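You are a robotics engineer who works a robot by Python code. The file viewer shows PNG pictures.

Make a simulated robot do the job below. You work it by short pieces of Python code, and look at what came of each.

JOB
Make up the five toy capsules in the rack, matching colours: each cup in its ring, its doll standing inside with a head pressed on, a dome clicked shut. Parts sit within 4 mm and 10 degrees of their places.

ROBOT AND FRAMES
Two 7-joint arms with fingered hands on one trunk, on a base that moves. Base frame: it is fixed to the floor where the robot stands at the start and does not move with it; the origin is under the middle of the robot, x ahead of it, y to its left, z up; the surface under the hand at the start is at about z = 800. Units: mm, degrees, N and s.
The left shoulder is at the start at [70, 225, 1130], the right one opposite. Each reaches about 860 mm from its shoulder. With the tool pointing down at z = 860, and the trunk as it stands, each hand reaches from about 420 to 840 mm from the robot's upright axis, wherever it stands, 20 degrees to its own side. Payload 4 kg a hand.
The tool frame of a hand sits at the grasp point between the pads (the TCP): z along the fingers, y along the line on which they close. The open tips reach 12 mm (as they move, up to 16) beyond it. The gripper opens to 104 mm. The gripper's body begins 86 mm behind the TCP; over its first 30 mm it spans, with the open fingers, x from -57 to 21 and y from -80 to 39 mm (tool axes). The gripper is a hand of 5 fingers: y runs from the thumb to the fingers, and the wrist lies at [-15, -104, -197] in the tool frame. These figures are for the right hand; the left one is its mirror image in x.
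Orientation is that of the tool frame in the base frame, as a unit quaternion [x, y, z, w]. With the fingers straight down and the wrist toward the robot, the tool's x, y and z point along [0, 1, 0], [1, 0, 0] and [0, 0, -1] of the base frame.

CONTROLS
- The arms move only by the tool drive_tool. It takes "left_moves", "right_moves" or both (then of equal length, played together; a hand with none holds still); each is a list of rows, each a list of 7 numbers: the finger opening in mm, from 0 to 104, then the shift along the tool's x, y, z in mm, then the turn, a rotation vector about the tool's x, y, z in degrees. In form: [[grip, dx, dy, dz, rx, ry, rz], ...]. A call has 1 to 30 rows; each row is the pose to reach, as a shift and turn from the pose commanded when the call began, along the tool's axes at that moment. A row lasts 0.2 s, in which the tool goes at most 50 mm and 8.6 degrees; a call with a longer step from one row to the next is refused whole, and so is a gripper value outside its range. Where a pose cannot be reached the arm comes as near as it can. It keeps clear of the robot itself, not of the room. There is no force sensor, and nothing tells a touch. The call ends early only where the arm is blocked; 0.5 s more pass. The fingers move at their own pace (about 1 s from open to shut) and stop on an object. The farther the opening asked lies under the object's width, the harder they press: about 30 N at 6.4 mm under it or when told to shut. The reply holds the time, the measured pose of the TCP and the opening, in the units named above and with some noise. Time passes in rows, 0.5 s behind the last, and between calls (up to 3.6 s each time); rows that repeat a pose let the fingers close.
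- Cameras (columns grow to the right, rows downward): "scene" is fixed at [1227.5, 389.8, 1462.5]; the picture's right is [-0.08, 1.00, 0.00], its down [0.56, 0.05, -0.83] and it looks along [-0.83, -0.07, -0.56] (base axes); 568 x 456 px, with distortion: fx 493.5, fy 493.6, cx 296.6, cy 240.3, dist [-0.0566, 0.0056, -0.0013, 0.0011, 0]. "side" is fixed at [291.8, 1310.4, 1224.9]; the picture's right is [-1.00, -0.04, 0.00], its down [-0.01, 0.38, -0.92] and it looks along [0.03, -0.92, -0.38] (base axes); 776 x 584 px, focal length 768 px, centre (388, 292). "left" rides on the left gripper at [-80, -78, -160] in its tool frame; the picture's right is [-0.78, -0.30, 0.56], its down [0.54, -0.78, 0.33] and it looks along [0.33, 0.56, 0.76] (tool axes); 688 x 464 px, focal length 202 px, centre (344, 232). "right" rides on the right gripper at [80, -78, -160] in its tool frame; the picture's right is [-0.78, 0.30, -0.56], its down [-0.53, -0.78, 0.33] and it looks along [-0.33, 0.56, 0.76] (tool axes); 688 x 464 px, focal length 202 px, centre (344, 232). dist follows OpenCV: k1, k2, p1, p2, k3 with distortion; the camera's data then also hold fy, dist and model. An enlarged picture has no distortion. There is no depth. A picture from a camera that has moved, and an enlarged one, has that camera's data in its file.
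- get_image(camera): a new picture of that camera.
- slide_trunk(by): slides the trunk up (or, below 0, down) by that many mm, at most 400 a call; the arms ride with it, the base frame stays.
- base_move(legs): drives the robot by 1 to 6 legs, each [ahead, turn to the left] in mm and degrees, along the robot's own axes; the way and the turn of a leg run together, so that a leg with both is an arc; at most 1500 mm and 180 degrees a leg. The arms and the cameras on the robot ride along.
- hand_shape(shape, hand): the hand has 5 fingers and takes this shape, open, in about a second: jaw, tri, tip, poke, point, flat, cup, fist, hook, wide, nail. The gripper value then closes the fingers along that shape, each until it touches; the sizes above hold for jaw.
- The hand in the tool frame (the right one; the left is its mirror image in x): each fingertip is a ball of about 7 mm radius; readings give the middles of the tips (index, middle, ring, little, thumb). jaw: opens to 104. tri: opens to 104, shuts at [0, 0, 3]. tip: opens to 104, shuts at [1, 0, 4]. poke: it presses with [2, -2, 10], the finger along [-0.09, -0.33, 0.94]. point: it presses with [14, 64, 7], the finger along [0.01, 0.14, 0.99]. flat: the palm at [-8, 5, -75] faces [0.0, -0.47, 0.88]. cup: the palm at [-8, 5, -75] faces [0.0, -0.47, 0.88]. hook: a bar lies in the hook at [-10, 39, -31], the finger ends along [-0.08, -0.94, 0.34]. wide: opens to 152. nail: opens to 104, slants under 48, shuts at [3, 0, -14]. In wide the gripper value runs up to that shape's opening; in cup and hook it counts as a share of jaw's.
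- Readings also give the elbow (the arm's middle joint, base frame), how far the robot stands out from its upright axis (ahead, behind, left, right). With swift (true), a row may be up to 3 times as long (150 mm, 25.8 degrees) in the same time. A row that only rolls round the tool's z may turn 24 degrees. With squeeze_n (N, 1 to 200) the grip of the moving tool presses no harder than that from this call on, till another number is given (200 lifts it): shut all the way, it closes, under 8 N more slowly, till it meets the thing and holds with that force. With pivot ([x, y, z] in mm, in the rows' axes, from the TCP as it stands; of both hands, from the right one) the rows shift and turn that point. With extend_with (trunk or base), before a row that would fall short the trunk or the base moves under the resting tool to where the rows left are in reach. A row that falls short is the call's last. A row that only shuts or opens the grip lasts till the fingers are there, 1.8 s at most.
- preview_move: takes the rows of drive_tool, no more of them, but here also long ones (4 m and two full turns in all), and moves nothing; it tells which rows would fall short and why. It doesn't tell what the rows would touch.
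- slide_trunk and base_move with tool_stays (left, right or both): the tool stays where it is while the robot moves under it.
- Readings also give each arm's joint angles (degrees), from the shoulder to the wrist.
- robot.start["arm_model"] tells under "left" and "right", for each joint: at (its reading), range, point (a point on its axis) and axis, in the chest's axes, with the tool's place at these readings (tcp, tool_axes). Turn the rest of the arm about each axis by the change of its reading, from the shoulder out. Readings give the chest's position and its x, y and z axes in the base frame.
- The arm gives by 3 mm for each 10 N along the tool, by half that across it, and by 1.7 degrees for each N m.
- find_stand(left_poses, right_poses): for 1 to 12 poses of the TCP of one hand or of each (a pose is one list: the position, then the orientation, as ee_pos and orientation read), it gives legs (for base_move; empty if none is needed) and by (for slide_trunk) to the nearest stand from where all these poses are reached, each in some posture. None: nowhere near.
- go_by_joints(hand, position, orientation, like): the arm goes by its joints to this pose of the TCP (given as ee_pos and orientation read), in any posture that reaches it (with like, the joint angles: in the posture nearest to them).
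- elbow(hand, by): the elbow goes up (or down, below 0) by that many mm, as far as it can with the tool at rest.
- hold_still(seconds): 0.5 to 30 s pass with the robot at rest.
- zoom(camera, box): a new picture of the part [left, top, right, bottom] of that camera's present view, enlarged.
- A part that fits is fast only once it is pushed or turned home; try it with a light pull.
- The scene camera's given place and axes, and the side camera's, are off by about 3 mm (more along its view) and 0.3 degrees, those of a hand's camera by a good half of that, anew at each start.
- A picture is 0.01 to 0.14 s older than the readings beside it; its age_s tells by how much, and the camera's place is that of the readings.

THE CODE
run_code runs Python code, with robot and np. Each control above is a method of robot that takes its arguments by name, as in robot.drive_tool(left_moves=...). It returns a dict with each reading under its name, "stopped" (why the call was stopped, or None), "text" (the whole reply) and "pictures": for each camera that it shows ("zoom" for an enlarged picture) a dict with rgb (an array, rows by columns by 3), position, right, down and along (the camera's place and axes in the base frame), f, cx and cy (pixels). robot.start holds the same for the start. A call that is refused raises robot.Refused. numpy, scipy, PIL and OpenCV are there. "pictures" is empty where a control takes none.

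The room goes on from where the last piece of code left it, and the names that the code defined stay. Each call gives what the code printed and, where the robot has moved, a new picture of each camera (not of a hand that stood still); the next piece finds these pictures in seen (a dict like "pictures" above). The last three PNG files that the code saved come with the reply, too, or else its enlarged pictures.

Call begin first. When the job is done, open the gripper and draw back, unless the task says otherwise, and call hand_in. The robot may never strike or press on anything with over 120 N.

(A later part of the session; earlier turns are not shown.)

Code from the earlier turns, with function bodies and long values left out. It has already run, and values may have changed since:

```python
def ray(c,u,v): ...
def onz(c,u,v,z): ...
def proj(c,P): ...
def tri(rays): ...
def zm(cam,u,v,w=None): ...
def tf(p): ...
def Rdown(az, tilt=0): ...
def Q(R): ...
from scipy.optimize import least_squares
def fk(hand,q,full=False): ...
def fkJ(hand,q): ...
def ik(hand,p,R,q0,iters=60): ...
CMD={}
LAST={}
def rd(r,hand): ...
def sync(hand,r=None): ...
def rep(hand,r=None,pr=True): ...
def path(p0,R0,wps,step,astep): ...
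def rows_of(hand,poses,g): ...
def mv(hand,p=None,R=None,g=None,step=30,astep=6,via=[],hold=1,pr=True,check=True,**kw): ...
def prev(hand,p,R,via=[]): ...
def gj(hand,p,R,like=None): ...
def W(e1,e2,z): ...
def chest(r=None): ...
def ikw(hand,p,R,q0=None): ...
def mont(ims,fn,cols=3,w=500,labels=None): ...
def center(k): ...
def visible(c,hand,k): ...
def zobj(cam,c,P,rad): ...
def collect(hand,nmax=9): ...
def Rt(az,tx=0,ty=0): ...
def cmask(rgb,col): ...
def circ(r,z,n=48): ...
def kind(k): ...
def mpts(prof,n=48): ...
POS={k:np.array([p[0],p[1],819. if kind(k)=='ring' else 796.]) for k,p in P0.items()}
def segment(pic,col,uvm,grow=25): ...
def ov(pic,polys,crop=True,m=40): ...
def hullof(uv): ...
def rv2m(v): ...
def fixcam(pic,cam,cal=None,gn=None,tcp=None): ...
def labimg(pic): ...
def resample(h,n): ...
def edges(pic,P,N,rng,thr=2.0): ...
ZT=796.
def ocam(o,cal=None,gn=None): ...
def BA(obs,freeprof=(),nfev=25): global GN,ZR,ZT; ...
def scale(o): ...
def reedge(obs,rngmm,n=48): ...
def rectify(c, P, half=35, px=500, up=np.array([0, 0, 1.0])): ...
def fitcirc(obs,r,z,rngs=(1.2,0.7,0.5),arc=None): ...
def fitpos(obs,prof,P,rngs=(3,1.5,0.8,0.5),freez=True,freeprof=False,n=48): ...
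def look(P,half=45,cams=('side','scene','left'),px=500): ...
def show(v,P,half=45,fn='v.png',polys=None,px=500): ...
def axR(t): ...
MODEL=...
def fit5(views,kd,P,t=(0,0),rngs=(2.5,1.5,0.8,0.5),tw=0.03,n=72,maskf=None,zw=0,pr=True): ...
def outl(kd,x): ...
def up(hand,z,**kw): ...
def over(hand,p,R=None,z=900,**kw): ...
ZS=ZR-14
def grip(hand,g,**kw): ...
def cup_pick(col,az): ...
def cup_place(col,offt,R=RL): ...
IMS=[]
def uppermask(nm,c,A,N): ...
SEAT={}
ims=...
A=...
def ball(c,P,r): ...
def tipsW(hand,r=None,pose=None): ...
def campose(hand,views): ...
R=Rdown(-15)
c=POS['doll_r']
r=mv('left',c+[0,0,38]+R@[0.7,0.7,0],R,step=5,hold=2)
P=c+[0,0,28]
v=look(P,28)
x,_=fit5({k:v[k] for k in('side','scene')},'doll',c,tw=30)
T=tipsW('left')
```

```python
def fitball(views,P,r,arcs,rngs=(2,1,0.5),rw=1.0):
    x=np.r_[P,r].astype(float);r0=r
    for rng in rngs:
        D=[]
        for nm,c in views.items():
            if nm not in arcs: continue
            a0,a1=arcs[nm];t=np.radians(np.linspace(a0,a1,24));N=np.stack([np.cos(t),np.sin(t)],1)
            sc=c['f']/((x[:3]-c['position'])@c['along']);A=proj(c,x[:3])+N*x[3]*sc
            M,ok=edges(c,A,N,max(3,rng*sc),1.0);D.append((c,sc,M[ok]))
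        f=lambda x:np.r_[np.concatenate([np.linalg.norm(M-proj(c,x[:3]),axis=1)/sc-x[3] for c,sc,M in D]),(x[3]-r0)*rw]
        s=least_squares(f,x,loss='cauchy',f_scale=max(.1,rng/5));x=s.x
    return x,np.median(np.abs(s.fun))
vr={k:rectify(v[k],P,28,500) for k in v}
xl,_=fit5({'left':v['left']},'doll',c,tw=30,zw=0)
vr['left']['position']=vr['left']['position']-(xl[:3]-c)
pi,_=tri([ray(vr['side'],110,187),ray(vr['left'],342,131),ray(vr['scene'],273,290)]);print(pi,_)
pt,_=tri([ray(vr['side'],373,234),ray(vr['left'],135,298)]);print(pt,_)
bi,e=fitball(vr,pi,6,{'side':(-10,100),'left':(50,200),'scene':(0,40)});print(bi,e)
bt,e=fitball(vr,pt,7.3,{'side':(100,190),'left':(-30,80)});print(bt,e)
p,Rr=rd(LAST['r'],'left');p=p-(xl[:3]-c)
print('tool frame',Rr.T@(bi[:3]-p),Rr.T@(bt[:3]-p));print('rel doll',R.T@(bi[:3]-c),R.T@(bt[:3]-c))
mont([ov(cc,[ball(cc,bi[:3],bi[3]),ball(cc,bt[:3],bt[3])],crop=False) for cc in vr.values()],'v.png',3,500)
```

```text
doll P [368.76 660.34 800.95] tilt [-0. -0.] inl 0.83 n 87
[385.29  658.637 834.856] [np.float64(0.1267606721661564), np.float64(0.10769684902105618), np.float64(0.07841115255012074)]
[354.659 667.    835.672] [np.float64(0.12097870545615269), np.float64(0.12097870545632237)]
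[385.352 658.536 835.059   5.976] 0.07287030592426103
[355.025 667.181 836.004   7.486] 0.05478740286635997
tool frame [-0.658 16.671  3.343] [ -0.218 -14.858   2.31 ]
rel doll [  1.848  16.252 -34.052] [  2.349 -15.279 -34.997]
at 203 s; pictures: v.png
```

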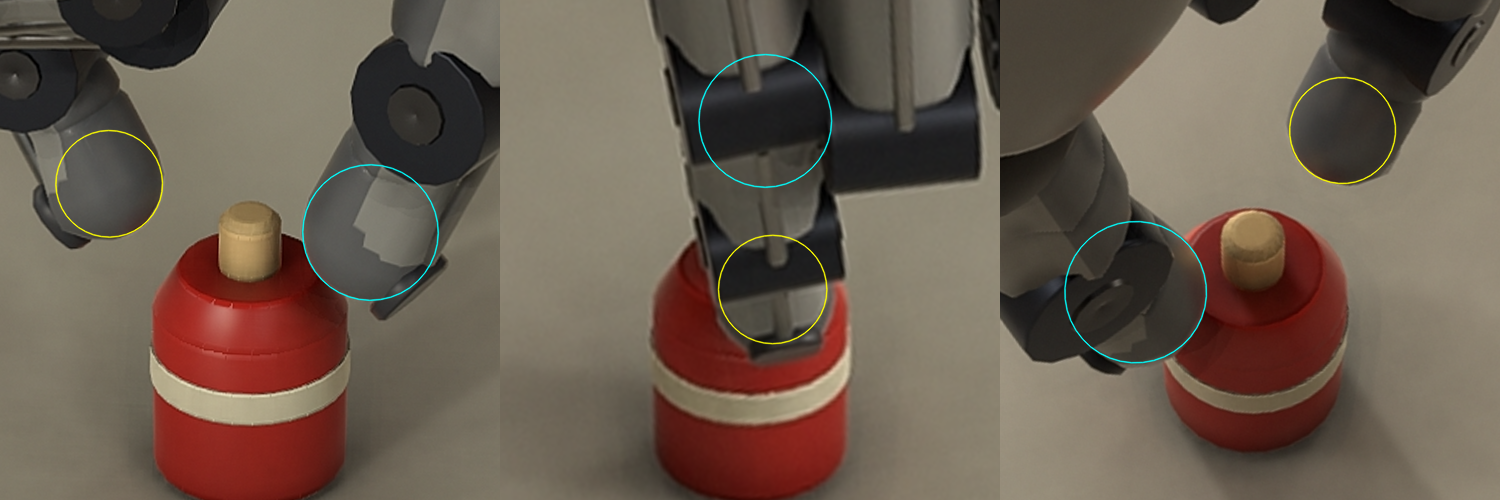

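```python
def padarcs(views,P,dirw,span=60):
    out={}
    for nm,c in views.items():
        d=(proj(c,P+dirw*3)-proj(c,P))[0];a=np.degrees(np.arctan2(d[1],d[0]));out[nm]=(a-span,a+span)
    return out
def pads(hand,v,kd,c,gap,half=28,zc=28,skip=()):
    # true pad places; the hand camera is anchored on the static part at c
    P=c+[0,0,zc];vr={k:rectify(v[k],P,half,500) for k in v}
    xl,inl=fit5({hand:v[hand]},kd,c,tw=30,pr=False);d=xl[:3]-c
    vr[hand]['position']=vr[hand]['position']-d
    p,Rr=rd(LAST['r'],hand);p=p-d;t=PAD[hand]
    out=[]
    for s,r0,b in [(1,6,t[0]),(-1,7.5,t[1])]:
        P0_=p+Rr@(np.array(b)+[0,s*gap/2,0]);arcs=padarcs(vr,P0_,Rr@[0,-s*0.6,0.8])
        for k in list(arcs):
            vd=(vr[k]['position']-P0_);vd/=np.linalg.norm(vd)
            if k in skip or (k!=hand and abs(vd@Rr[:,1])>0.68): arcs.pop(k)
        x,e=fitball(vr,P0_,r0,arcs,rngs=(1.5,0.8,0.5),rw=10);out.append(x)
    a,b=[Rr.T@(o[:3]-c) for o in out];at,bt_=[Rr.T@(o[:3]-p) for o in out]
    print('anchor d',d.round(2),'inl %.2f'%inl,'| index',a.round(2),'thumb',b.round(2),'| tool',at.round(1),bt_.round(1))
    mid=np.array([(a[0]+b[0])/2,(a[1]-6+b[1]+7.5)/2,(a[2]+b[2])/2]);print('mid',mid.round(2),'gap %.1f'%(a[1]-6-b[1]-7.5))
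    ims=[ov(cc,[ball(cc,o[:3],o[3]) for o in out],crop=False) for cc in vr.values()]
    return mid,ims
PAD={'left':[(-0.66,7.65,3.34),(-0.22,-5.85,2.31)]}
r=mv('left',CMD['left'][0]+R@[-2.1,-1.25,1.9],step=2,hold=2)
v=look(P,28);mid,ims=pads('left',v,'doll',c,18);mont(ims,'v.png')
```

```text
left pos [368.8 661.8 837.8] err [0.5 2.1 0.7] [-0.  -0.2 -0.1] w 17.7 marg 63(j4) elb [ -28.  683. 1111.] stop None
anchor d [-0.7  -0.31 -0.29] inl 0.81 | index [ -0.12  17.19 -32.8 ] thumb [  0.33 -15.22 -33.47] | tool [-1.3 17.1  4.3] [ -0.9 -15.3   3.6]
mid [  0.1    1.73 -33.13] gap 18.9
at 204 s; pictures: scene, side, v.png
```

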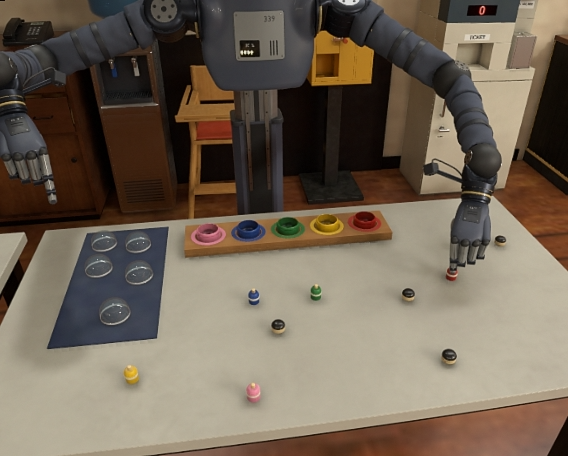

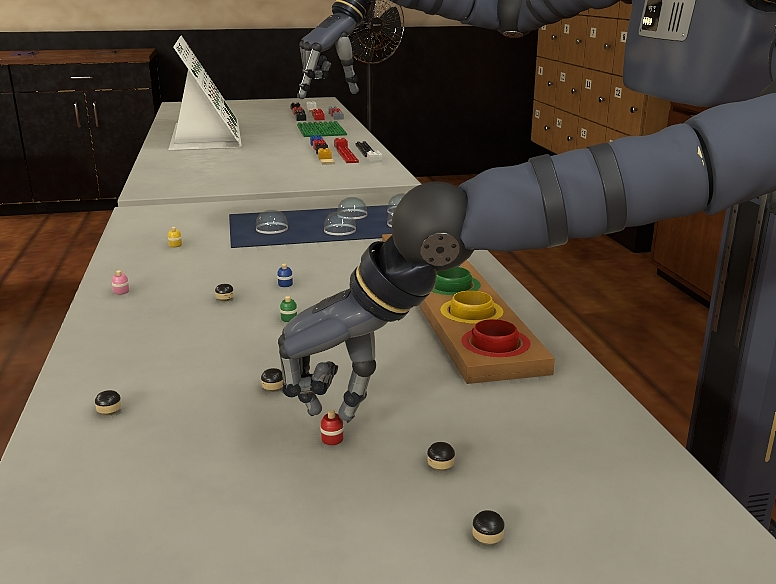

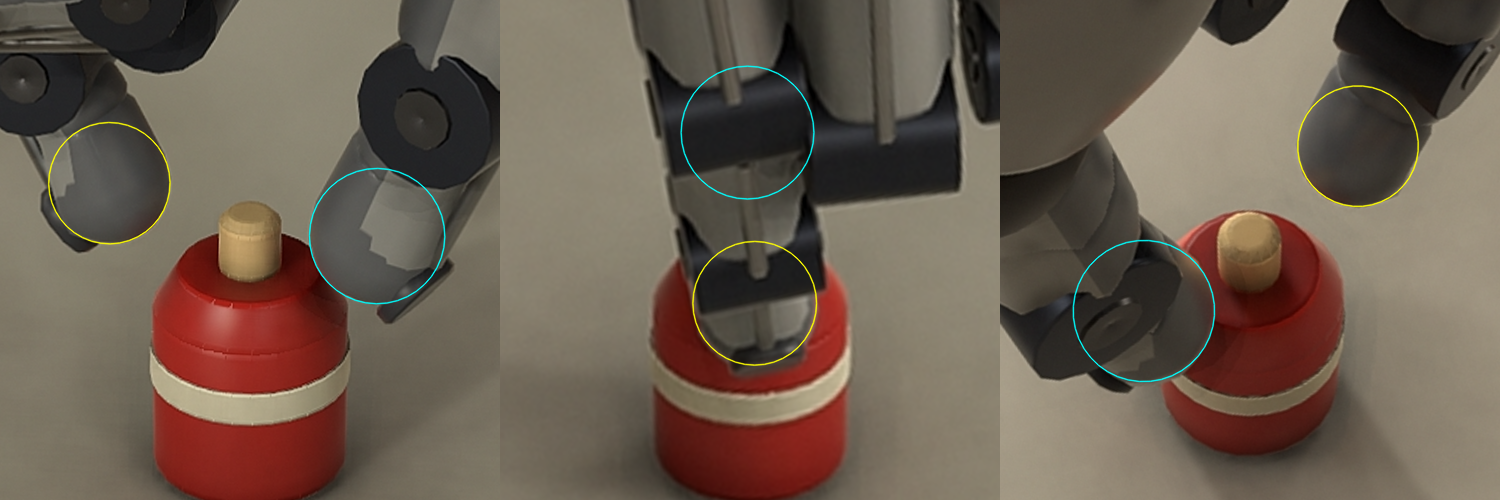

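```python
import inspect
def pads(hand,v,kd,c,gap,half=28,zc=28,skip=()):
    P=c+[0,0,zc];vr={k:rectify(v[k],P,half,500) for k in v}
    xl,inl=fit5({hand:v[hand]},kd,c,tw=30,pr=False);d=xl[:3]-c
    vr[hand]['position']=vr[hand]['position']-d
    p,Rr=rd(LAST['r'],hand);p=p-d;t=PAD[hand]
    out=[]
    for s,r0,b in [(1,6.6,t[0]),(-1,7.5,t[1])]:
        P0_=p+Rr@(np.array(b)+[0,s*gap/2,0]);arcs=padarcs(vr,P0_,Rr@[0,-s*0.6,0.8])
        for k in list(arcs):
            vd=(vr[k]['position']-P0_);vd/=np.linalg.norm(vd)
            if k in skip or (k!=hand and abs(vd@Rr[:,1])>0.68): arcs.pop(k)
        x,e=fitball(vr,P0_,r0,arcs,rngs=(1.5,0.8,0.5),rw=1);out.append(x)
    a,b=[Rr.T@(o[:3]-c) for o in out];at,bt_=[Rr.T@(o[:3]-p) for o in out];ri,rt=out[0][3],out[1][3]
    print('anchor d',d.round(2),'inl %.2f'%inl,'| index',a.round(2),round(ri,1),'thumb',b.round(2),round(rt,1),'| tool',at.round(1),bt_.round(1),'obj in tool',(Rr.T@(c-p)).round(2))
    mid=np.array([(a[0]+b[0])/2,(a[1]-ri+b[1]+rt)/2,(a[2]+b[2])/2]);print('mid',mid.round(2),'gap %.1f'%(a[1]-ri-b[1]-rt))
    ims=[ov(cc,[ball(cc,o[:3],o[3]) for o in out],crop=False) for cc in vr.values()]
    return mid,ims
PAD={'left':[(-0.9,8.1,3.6),(-0.5,-6.0,2.8)]}
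r=mv('left',CMD['left'][0]+R@[-0.1,-1.35,0.3],step=2,hold=2)
v=look(P,28);mid,ims=pads('left',v,'doll',c,18)
r=grip('left',12);print(r['left_fingertips'])
v=look(P,28);mid,ims2=pads('left',v,'doll',c,12);mont(ims+ims2,'v.png')
```

```text
left pos [366.7 660.3 836.4] err [-0.3  0.3 -0.4] [-0.  -0.2 -0.1] w 17.7 marg 64(j4) elb [ -28.  682. 1114.] stop None
anchor d [ 0.01 -0.84  0.67] inl 0.81 | index [ -1.03  15.52 -32.72] 6.8 thumb [ -0.51 -17.18 -33.74] 7.8 | tool [-0.6 17.9  2. ] [ -0.  -14.8   1. ] obj in tool [ 0.46  2.35 34.73]
mid [ -0.77  -0.35 -33.23] gap 18.2
left pos [366.8 660.1 836.7] err [-0.2  0.1 -0.1] [-0.  -0.2 -0.1] w 11.3 marg 64(j4) elb [ -29.  681. 1114.] stop None
[[-2.6, 6.1, 2.1], [9.4, -3.5, -49.9], [24.8, -7.5, -59.1], [35.0, -7.5, -63.9], [-0.9, -6.3, 0.5]]
anchor d [-9.51 -6.95 15.83] inl 0.52 | index [  7.07  17.52 -12.05] 5.0 thumb [  7.32  -3.62 -14.  ] 5.9 | tool [-0.7 12.2  7.8] [-0.4 -9.   5.8] obj in tool [-7.75 -5.36 19.85]
mid [  7.19   7.41 -13.03] gap 10.2
at 205 s; pictures: scene, left, side, v.png
```

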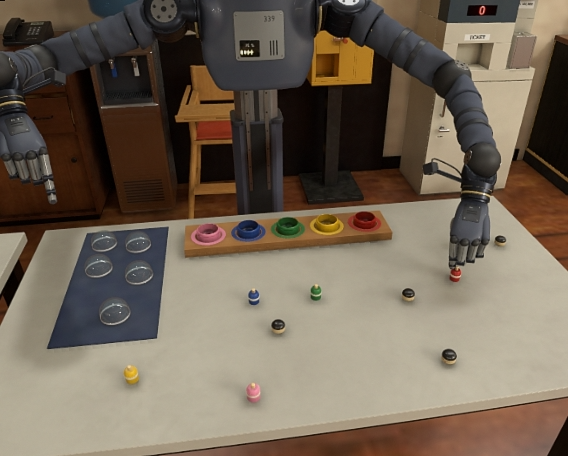

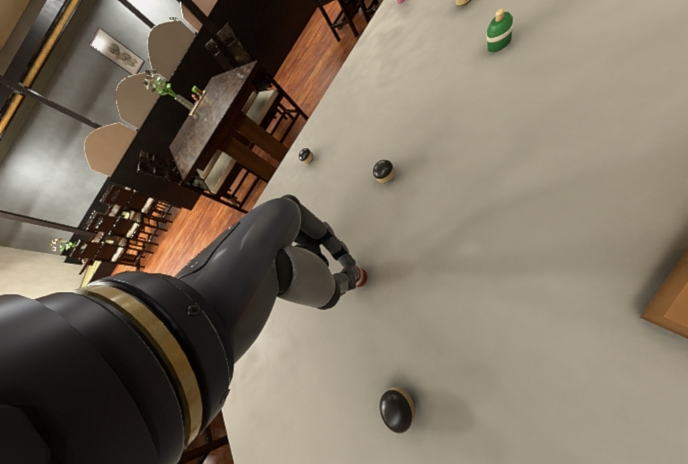

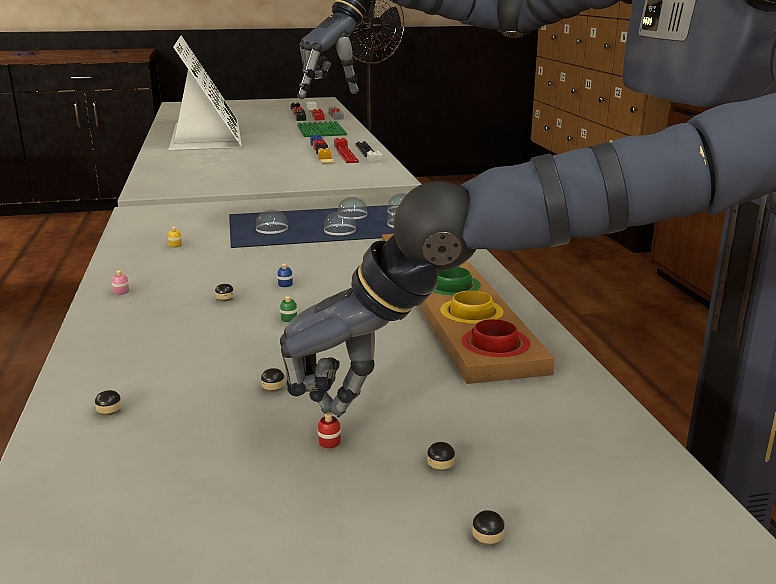

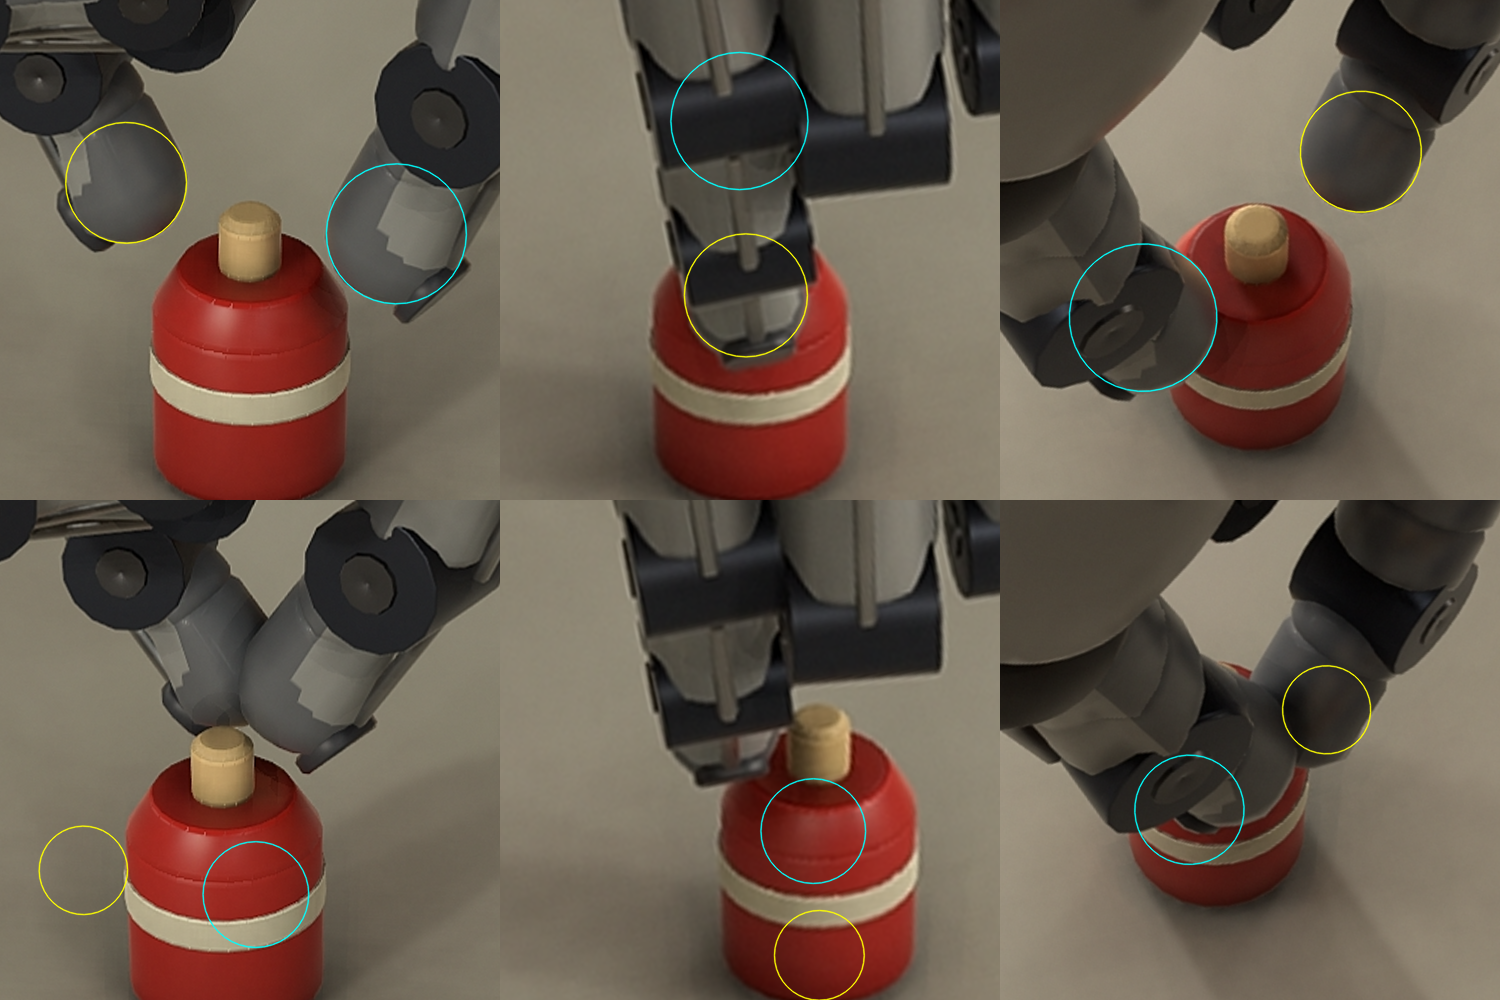

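```python
up('left',CMD['left'][0][2]+40,step=8)
grip('left',18)
c=POS['doll_r']+[2,7.5,0]
v=look(c+[0,0,16],28,('side','scene'));x,inl=fit5(v,'doll',c,tw=30,rngs=(3,2,1,.5));POS['doll_r']=np.r_[x[:2],ZT];ims=show(v,c+[0,0,16],28,polys=outl('doll',x))
P=CMD['left'][0]+[0,0,-3];lab=['','']
for g in [18,12,8,5,0]:
    r=grip('left',g,squeeze_n=2,pr=False);print(g,r['time_s'],r['left_width'],r['left_fingertips'][0],r['left_fingertips'][4])
    r=robot.hold_still(seconds=1);print('   ',r['left_width'],r['left_fingertips'][0],r['left_fingertips'][4])
    vv=look(P,28,('side','left'));ims+=show(vv,P,28,fn='t.png');lab+=[g,g]
grip('left',18)
mont(ims,'t.png',4,380,lab)
```

```text
left pos [367.  660.7 878.2] err [0.  0.7 1.4] [-0.  -0.2 -0.1] w 12.5 marg 69(j4) elb [ -36.  689. 1128.] stop None
left pos [367.1 660.8 878.1] err [0.1 0.8 1.3] [-0.  -0.2 -0.1] w 17.6 marg 69(j4) elb [ -36.  689. 1128.] stop None
doll P [371.96 668.07 800.95] tilt [0. 0.] inl 0.87 n 189
18 207.6 18.1 [0.0, 14.7, 3.7] [-0.4, -16.9, 3.3]
    18.1 [0.0, 14.7, 3.7] [-0.4, -16.9, 3.3]
12 209.6 8.6 [-1.2, 13.1, 3.2] [-0.2, -13.4, 4.0]
    13.6 [-1.2, 13.1, 3.2] [0.3, -14.3, 3.2]
8 211.5 9.2 [-1.1, 9.7, 4.3] [-0.2, -10.7, 1.3]
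    7.2 [-0.5, 11.1, 4.1] [0.0, -11.6, 2.9]
5 213.2 7.2 [-2.2, 8.3, 3.6] [-0.2, -8.0, 1.5]
    5.0 [-0.5, 10.3, 3.8] [0.6, -10.4, 2.2]
0 215.1 0.0 [-1.3, 7.1, 5.0] [0.0, -4.2, 3.9]
    0.0 [-1.8, 6.0, 5.5] [0.0, -4.2, 3.9]
left pos [367.1 660.7 878. ] err [0.1 0.7 1.2] [-0.  -0.2 -0.1] w 15.5 marg 69(j4) elb [ -36.  689. 1128.] stop None
at 218 s; pictures: scene, left, side, v.png, t.png
```

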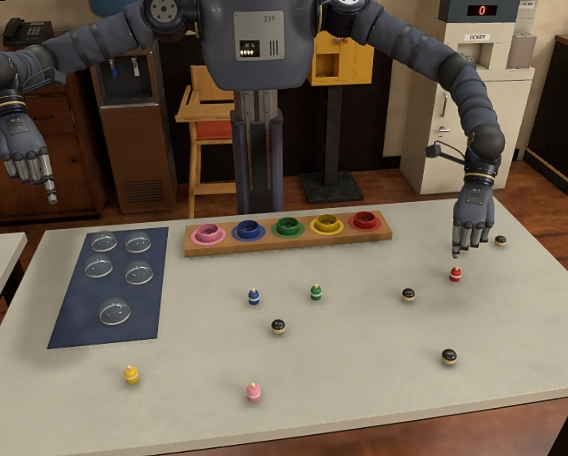

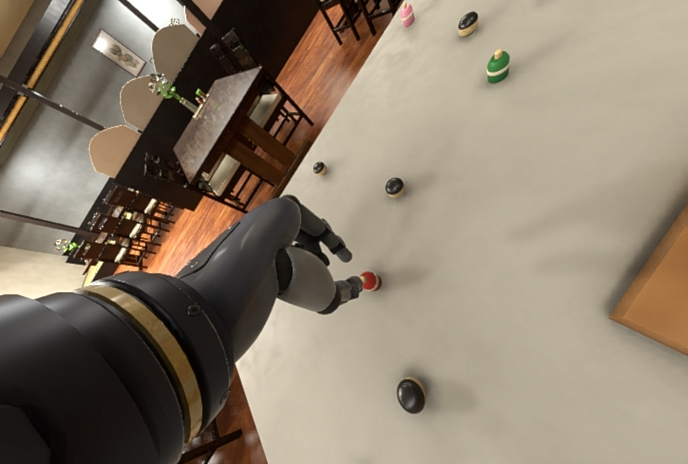

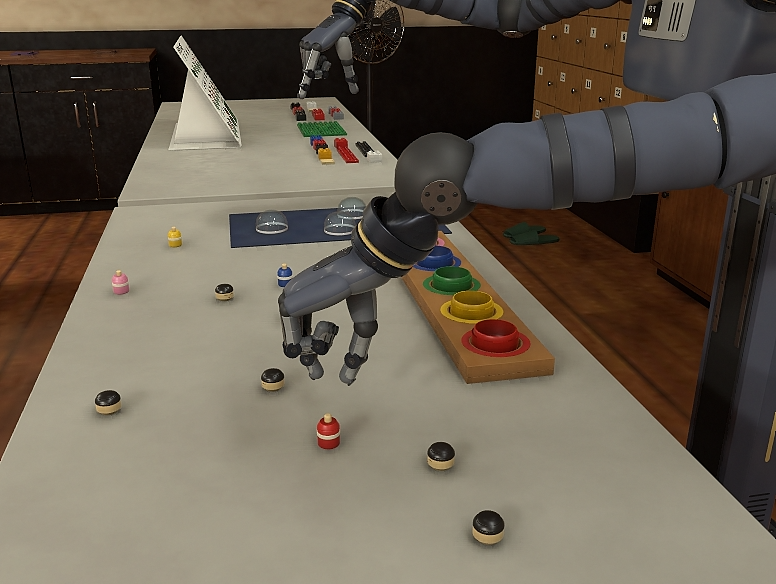

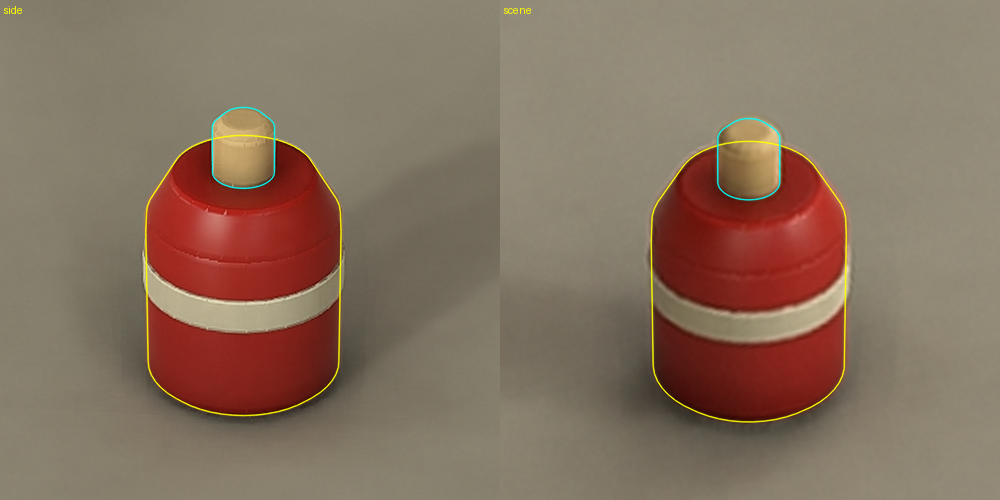

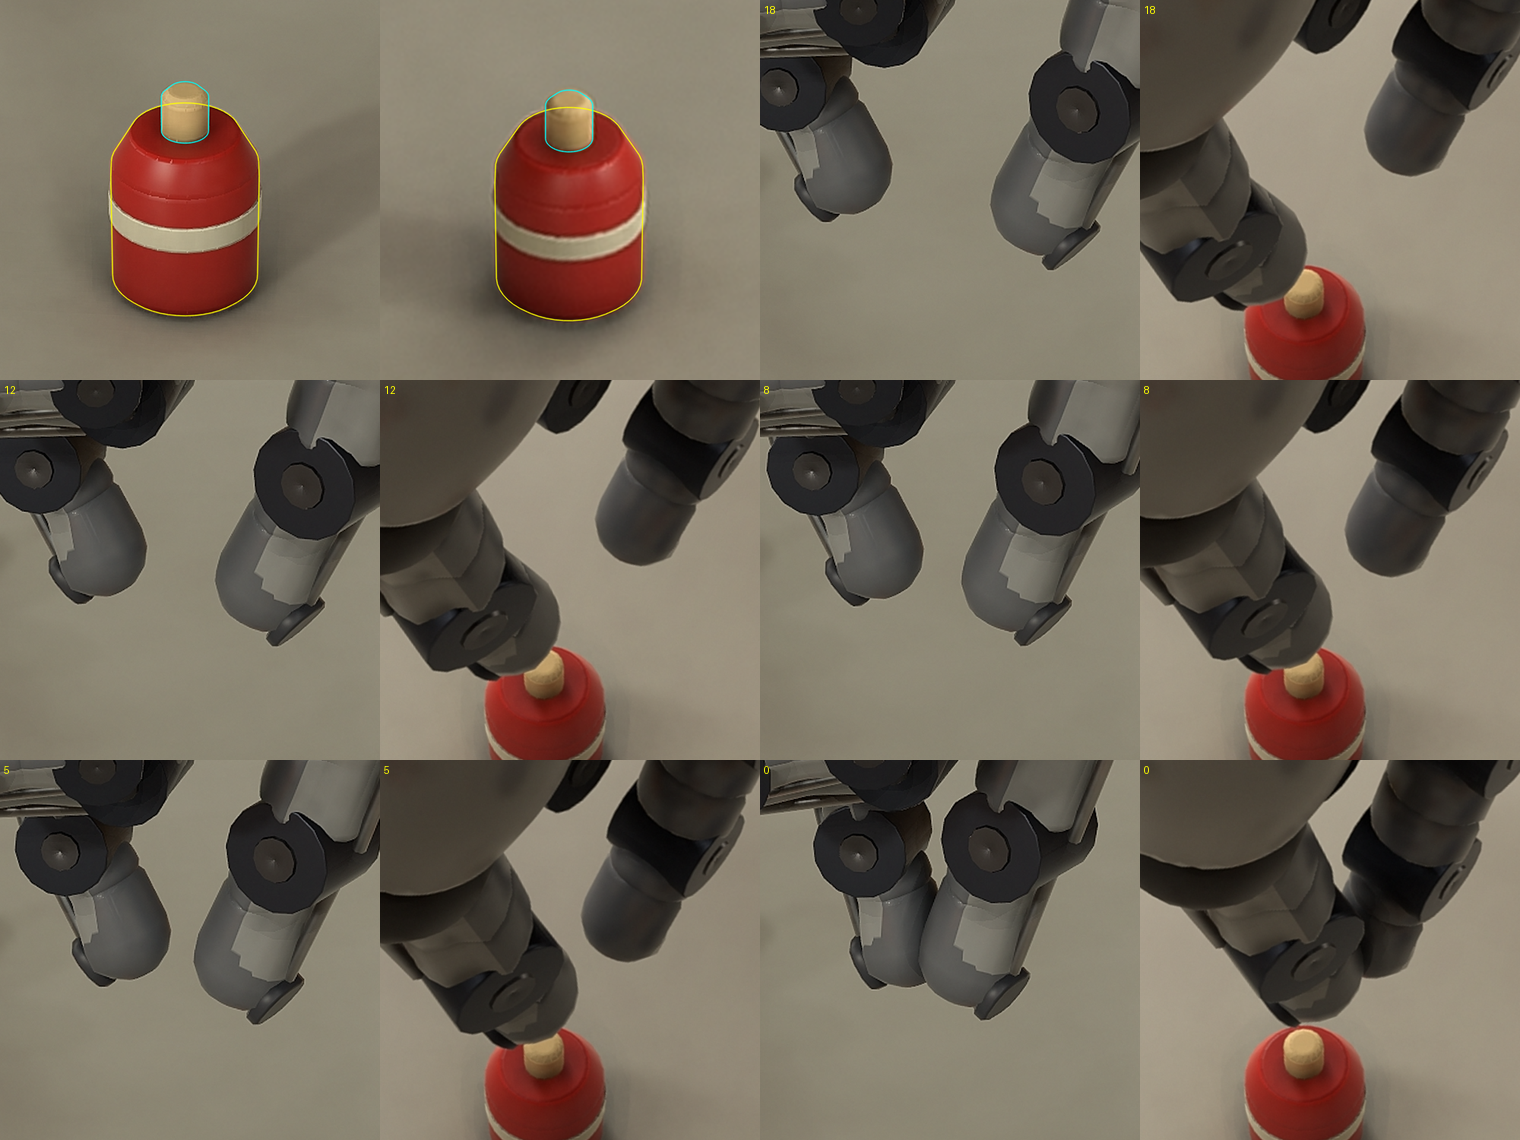

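```python
def fitball(views,P,r,arcs,rngs=(2,1,0.5),rw=1.0):
    x=np.array(P,float);x0=x.copy()
    for rng in rngs:
        D=[]
        for nm,c in views.items():
            if nm not in arcs: continue
            a0,a1=arcs[nm];t=np.radians(np.linspace(a0,a1,24));N=np.stack([np.cos(t),np.sin(t)],1)
            sc=c['f']/((x-c['position'])@c['along']);A=proj(c,x)+N*r*sc
            M,ok=edges(c,A,N,max(3,rng*sc),1.0);D.append((c,sc,M[ok]))
        f=lambda x:np.r_[np.concatenate([np.linalg.norm(M-proj(c,x),axis=1)/sc-r for c,sc,M in D]),(x-x0)*0.05]
        s=least_squares(f,x,loss='cauchy',f_scale=max(.2,rng/4));x=s.x
    return np.r_[x,r],np.median(np.abs(s.fun))
def align(hand,kd,c,gap,target,cams,tol=(0.35,0.45,0.35),n=6,zc=28,half=28):
    for i in range(n):
        v=look(c+[0,0,zc],half,cams);mid,ims=pads(hand,v,kd,c,gap,half,zc);e=mid-target
        if (np.abs(e)<tol).all() or i==n-1: break
        assert np.abs(e).max()<4.5,e
        mv(hand,CMD[hand][0]-CMD[hand][1]@e*(1 if i==0 else 0.8),step=2,hold=1,pr=False)
    return e,ims
c=POS['doll_r'];grip('left',13,squeeze_n=2)
mv('left',c+[0,0,50]+R@[0.5,-1.3,0],R,step=10)
mv('left',c+[0,0,37.5]+R@[0.5,-1.3,0],R,step=4,hold=2)
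e,ims=align('left','doll',c,13,np.array([0,0,-32.9]),('side','scene','left'));print(e);mont(ims,'v.png')
```

```text
left pos [367.1 660.7 878. ] err [0.1 0.7 1.2] [-0.  -0.2 -0.1] w 13.8 marg 69(j4) elb [ -36.  689. 1128.] stop None
left pos [371.4 669.6 851.4] err [0.6 0.7 0.4] [-0.  -0.2 -0.1] w 13.9 marg 63(j4) elb [ -27.  685. 1122.] stop None
left pos [369.2 669.  837.6] err [-1.6  0.1 -0.9] [-0.  -0.2 -0.1] w 13.9 marg 61(j4) elb [ -28.  678. 1115.] stop None
anchor d [-0.2 -0.3  0.3] inl 0.85 | index [ -0.09  12.43 -33.13] 6.6 thumb [  0.55 -14.78 -33.97] 7.5 | tool [-0.6 15.1  3.2] [  0.  -12.1   2.3] obj in tool [-0.53  2.69 36.3 ]
mid [  0.23  -0.72 -33.55] gap 13.1
anchor d [-0.41 -0.37  0.64] inl 0.84 | index [  0.12  12.54 -33.16] 6.6 thumb [  0.73 -14.65 -34.05] 7.5 | tool [-0.8 14.9  2.9] [ -0.2 -12.3   2. ] obj in tool [-0.9   2.36 36.06]
mid [  0.42  -0.61 -33.61] gap 13.1
anchor d [-1.03  0.34 -0.77] inl 0.84 | index [ -0.77  13.   -32.89] 6.6 thumb [ -0.18 -14.14 -33.76] 7.5 | tool [-0.5 12.4  4. ] [  0.1 -14.7   3.1] obj in tool [ 0.28 -0.57 36.86]
mid [ -0.48  -0.12 -33.32] gap 13.0
anchor d [-1.03  0.33 -0.71] inl 0.85 | index [ -0.78  13.03 -32.96] 6.6 thumb [ -0.19 -14.11 -33.82] 7.5 | tool [-0.5 12.5  3.9] [  0.1 -14.7   3.1] obj in tool [ 0.27 -0.56 36.91]
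mid [ -0.48  -0.09 -33.39] gap 13.0
anchor d [-1.48 -0.71 -0.48] inl 0.80 | index [  0.18  13.72 -32.32] 6.6 thumb [  0.81 -13.41 -33.16] 7.5 | tool [-1.6 13.   3.9] [ -1.  -14.1   3.1] obj in tool [-1.77 -0.68 36.27]
mid [  0.49   0.6  -32.74] gap 13.0
anchor d [-1.38 -0.72 -0.56] inl 0.80 | index [  0.14  13.34 -32.04] 6.6 thumb [  0.72 -13.82 -32.88] 7.5 | tool [-1.5 13.   4. ] [ -1.  -14.1   3.2] obj in tool [-1.68 -0.3  36.05]
mid [  0.43   0.21 -32.46] gap 13.1
[0.434 0.21  0.444]
at 224 s; pictures: scene, left, side, v.png
```

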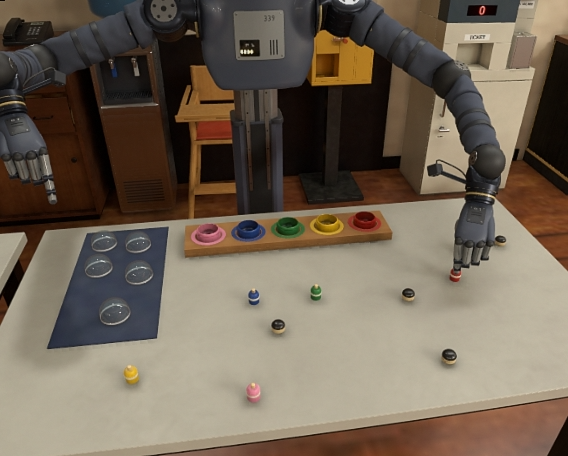

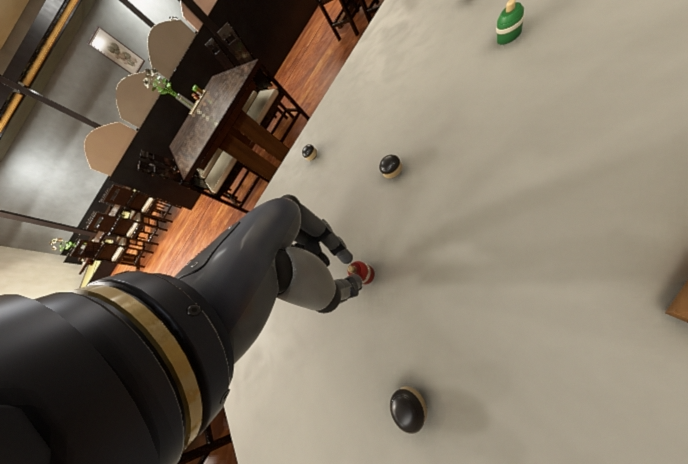

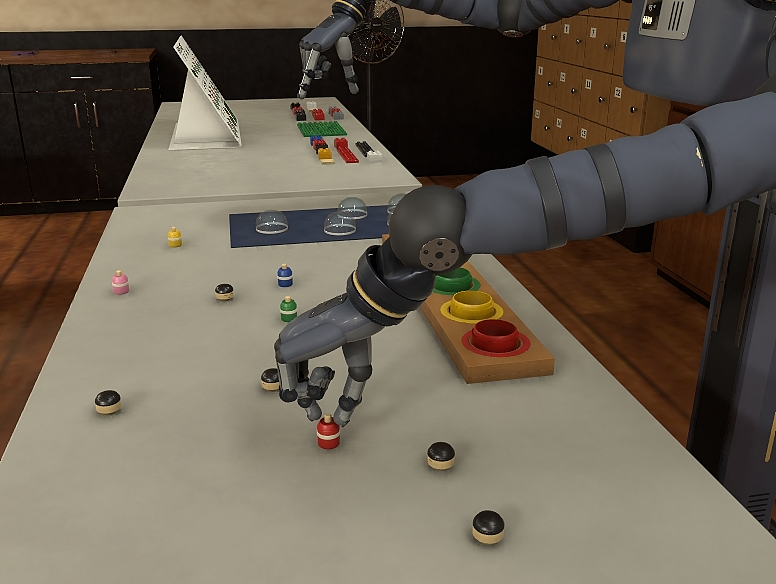

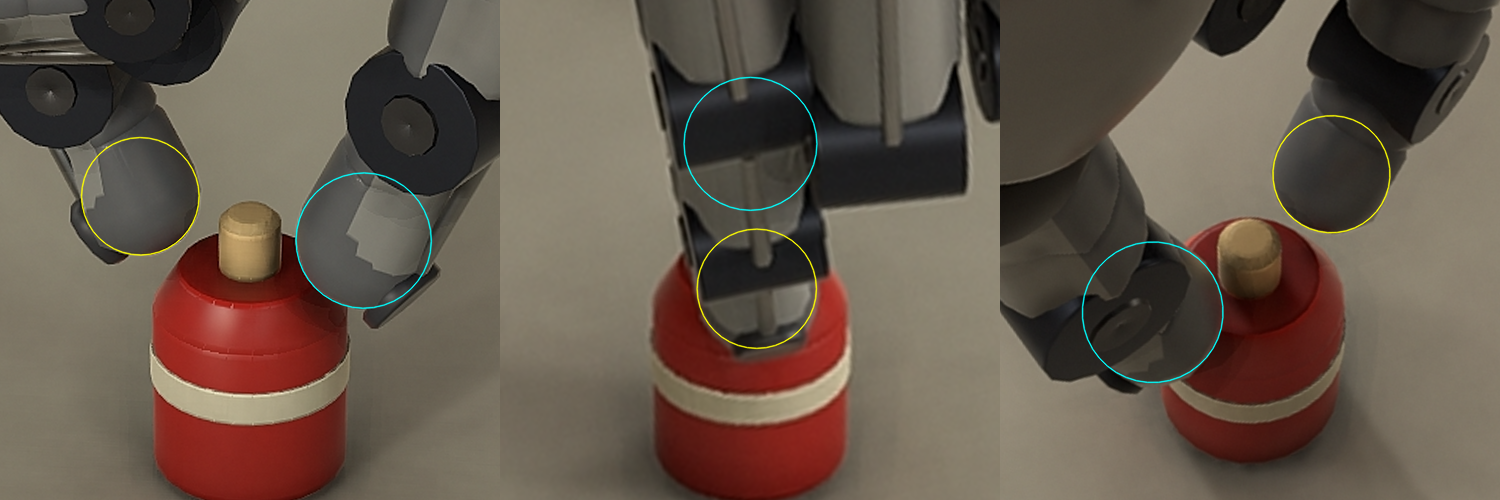

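```python
r=grip('left',4,squeeze_n=2);print(r['left_fingertips'][0],r['left_fingertips'][4])
r=robot.hold_still(seconds=1);LAST['r']=r;print(r['left_width'],r['left_fingertips'][0],r['left_fingertips'][4])
P=c+[0,0,22];v=look(P,28);x,inl=fit5(v,'doll',c);print(x[:3]-c);ims=show(v,P,28,polys=outl('doll',x))
```

```text
left pos [371.2 669.  836.6] err [-0.4  0.5 -0.1] [-0.  -0.2 -0.1] w 6.9 marg 61(j4) elb [ -24.  677. 1116.] stop None
[-0.2, 8.4, 4.3] [0.2, -11.2, 2.1]
6.9 [-0.2, 8.4, 4.3] [0.2, -11.2, 2.1]
doll P [371.32 668.08 800.92] tilt [0.4 0.4] inl 0.64 n 208
[-0.637  0.017 -0.091]
at 226 s; pictures: scene, left, side, v.png
```

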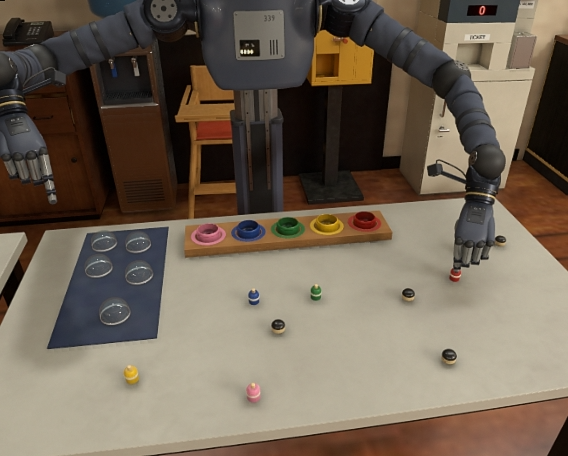

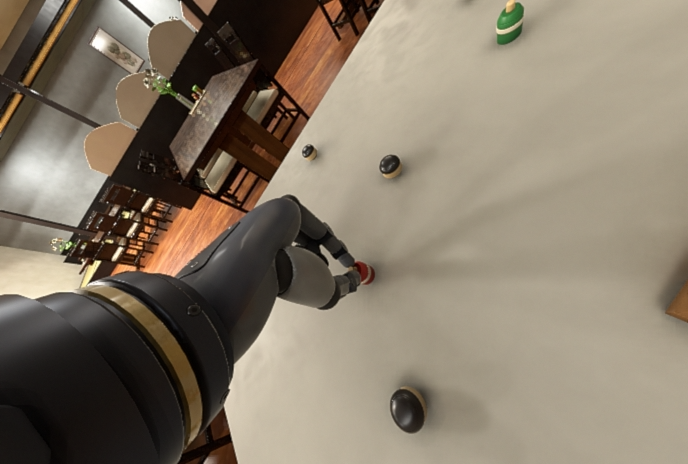

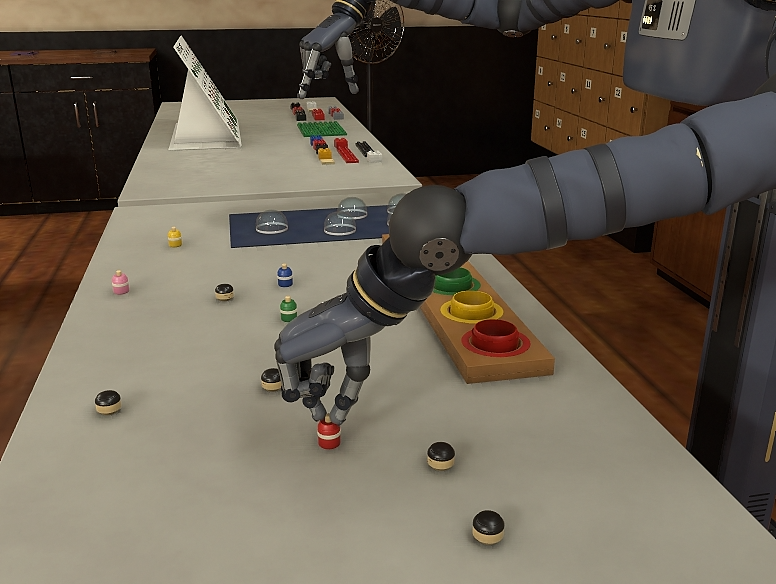

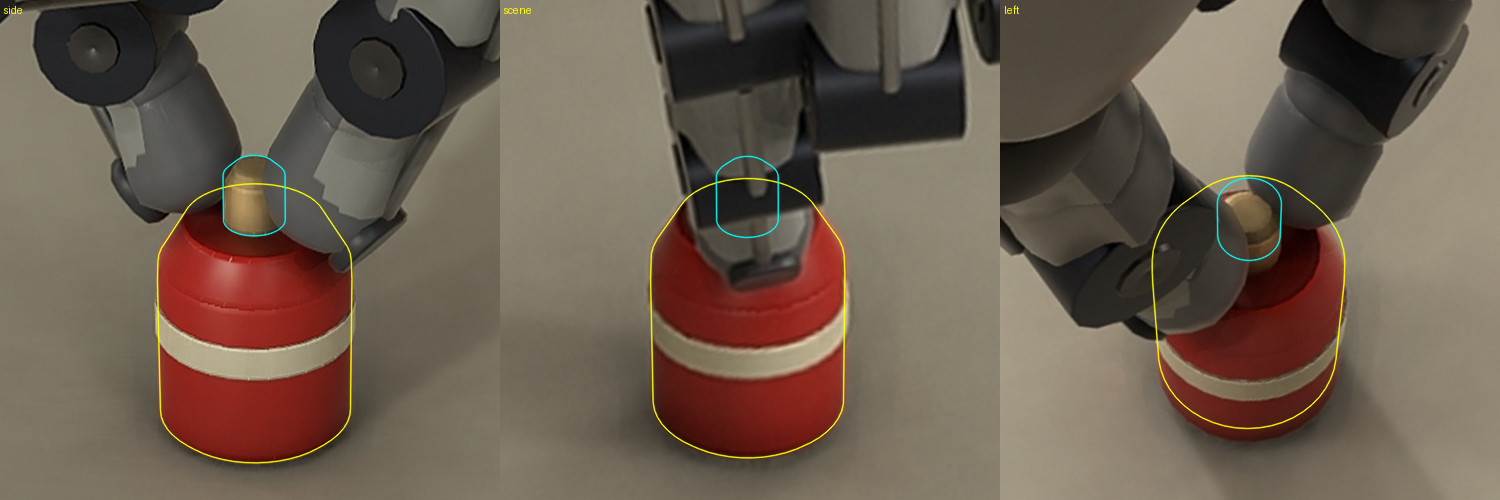

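```python
r=mv('left',CMD['left'][0]+[0,0,8],step=2,hold=2)
c2=x[:3]+[0,0,8];P=c2+[0,0,20]
v=look(P,28,('side','scene'));x,inl=fit5(v,'doll',c2);ims=show(v,P,28,polys=outl('doll',x))
r=robot.hold_still(seconds=8);LAST['r']=r;print(r['left_width'])
v=look(P,28,('side','scene'));x,inl=fit5(v,'doll',x[:3],x[3:]);ims+=show(v,P,28,polys=outl('doll',x))
mont(ims,'v.png',4,380)
```

```text
left pos [370.7 668.6 845. ] err [-0.9  0.1  0.3] [-0.  -0.2 -0.1] w 6.9 marg 62(j4) elb [ -28.  682. 1119.] stop None
doll P [371.3  667.49 809.23] tilt [-0.  -0.2] inl 0.74 n 159
4.6
doll P [371.27 666.83 809.97] tilt [ 1.4 -1.5] inl 0.55 n 86
at 236 s; pictures: scene, left, side, v.png
```

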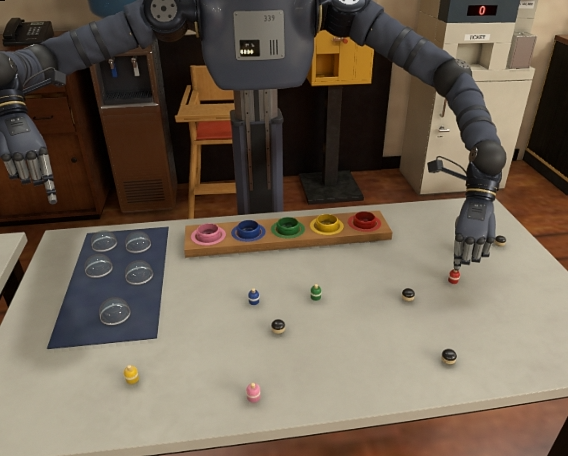

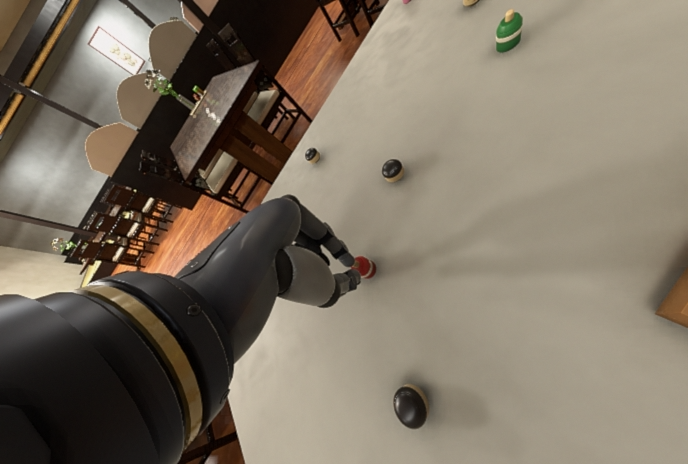

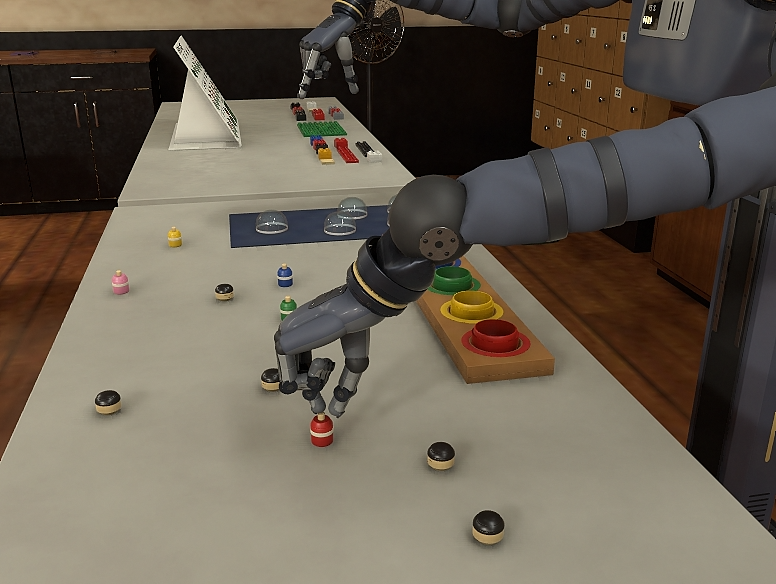

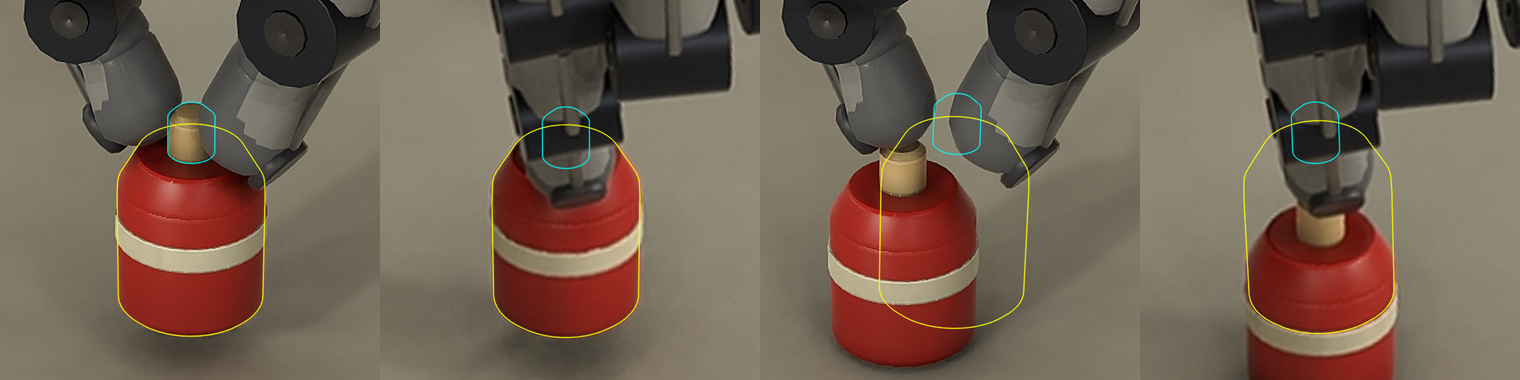

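```python
up('left',880,step=8)
def locate(k,guess=None,cams=('side','scene'),rngs=(3,2,1,.5)):
    kd=kind(k);c=POS[k] if guess is None else np.array(guess,float)
    v=look(c+[0,0,14],28,cams);x,inl=fit5(v,kd,c,tw=30,rngs=rngs,zw=1);assert inl>0.5,inl
    POS[k]=np.r_[x[:2],ZT];return show(v,c+[0,0,14],28,polys=outl(kd,x),fn='l.png')
ims=locate('doll_r',[379.5,666,ZT])
robot.hand_shape(shape='tri',hand='left')
grip('left',36,squeeze_n=3)
c=POS['doll_r']
mv('left',c+[0,0,50],R,step=10)
r=mv('left',c+[0,0,22],R,step=5,hold=2);print(r['left_fingertips'])
P=c+[0,0,20];v=look(P,36);T=tipsW('left');show(v,P,36,polys=lambda cc:[ball(cc,T[i],7) for i in (0,4,1)])
```

```text
left pos [372.  669.5 879.4] err [ 0.4  1.  -0.6] [-0.  -0.2 -0.1] w 4.6 marg 66(j4) elb [ -33.  687. 1133.] stop None
doll P [378.84 664.21 800.99] tilt [0. 0.] inl 0.85 n 189
left pos [372.1 669.5 879.2] err [ 0.5  1.  -0.8] [-0.  -0.2 -0.1] w 34.4 marg 66(j4) elb [ -28.  688. 1132.] stop None
left pos [378.5 664.7 850.2] err [-0.3  0.5 -0.8] [-0.  -0.2 -0.1] w 36.0 marg 62(j4) elb [ -19.  680. 1118.] stop None
left pos [377.9 665.6 821.5] err [-0.9  1.4 -1.5] [-0.  -0.2 -0.1] w 36.0 marg 58(j4) elb [ -14.  668. 1105.] stop None
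[[-9.4, 25.1, 3.5], [9.0, 24.8, 3.6], [24.8, -7.9, -55.8], [36.8, -8.8, -62.2], [0.0, -26.1, 3.0]]
at 243 s; pictures: scene, left, side, l.png, v.png
```

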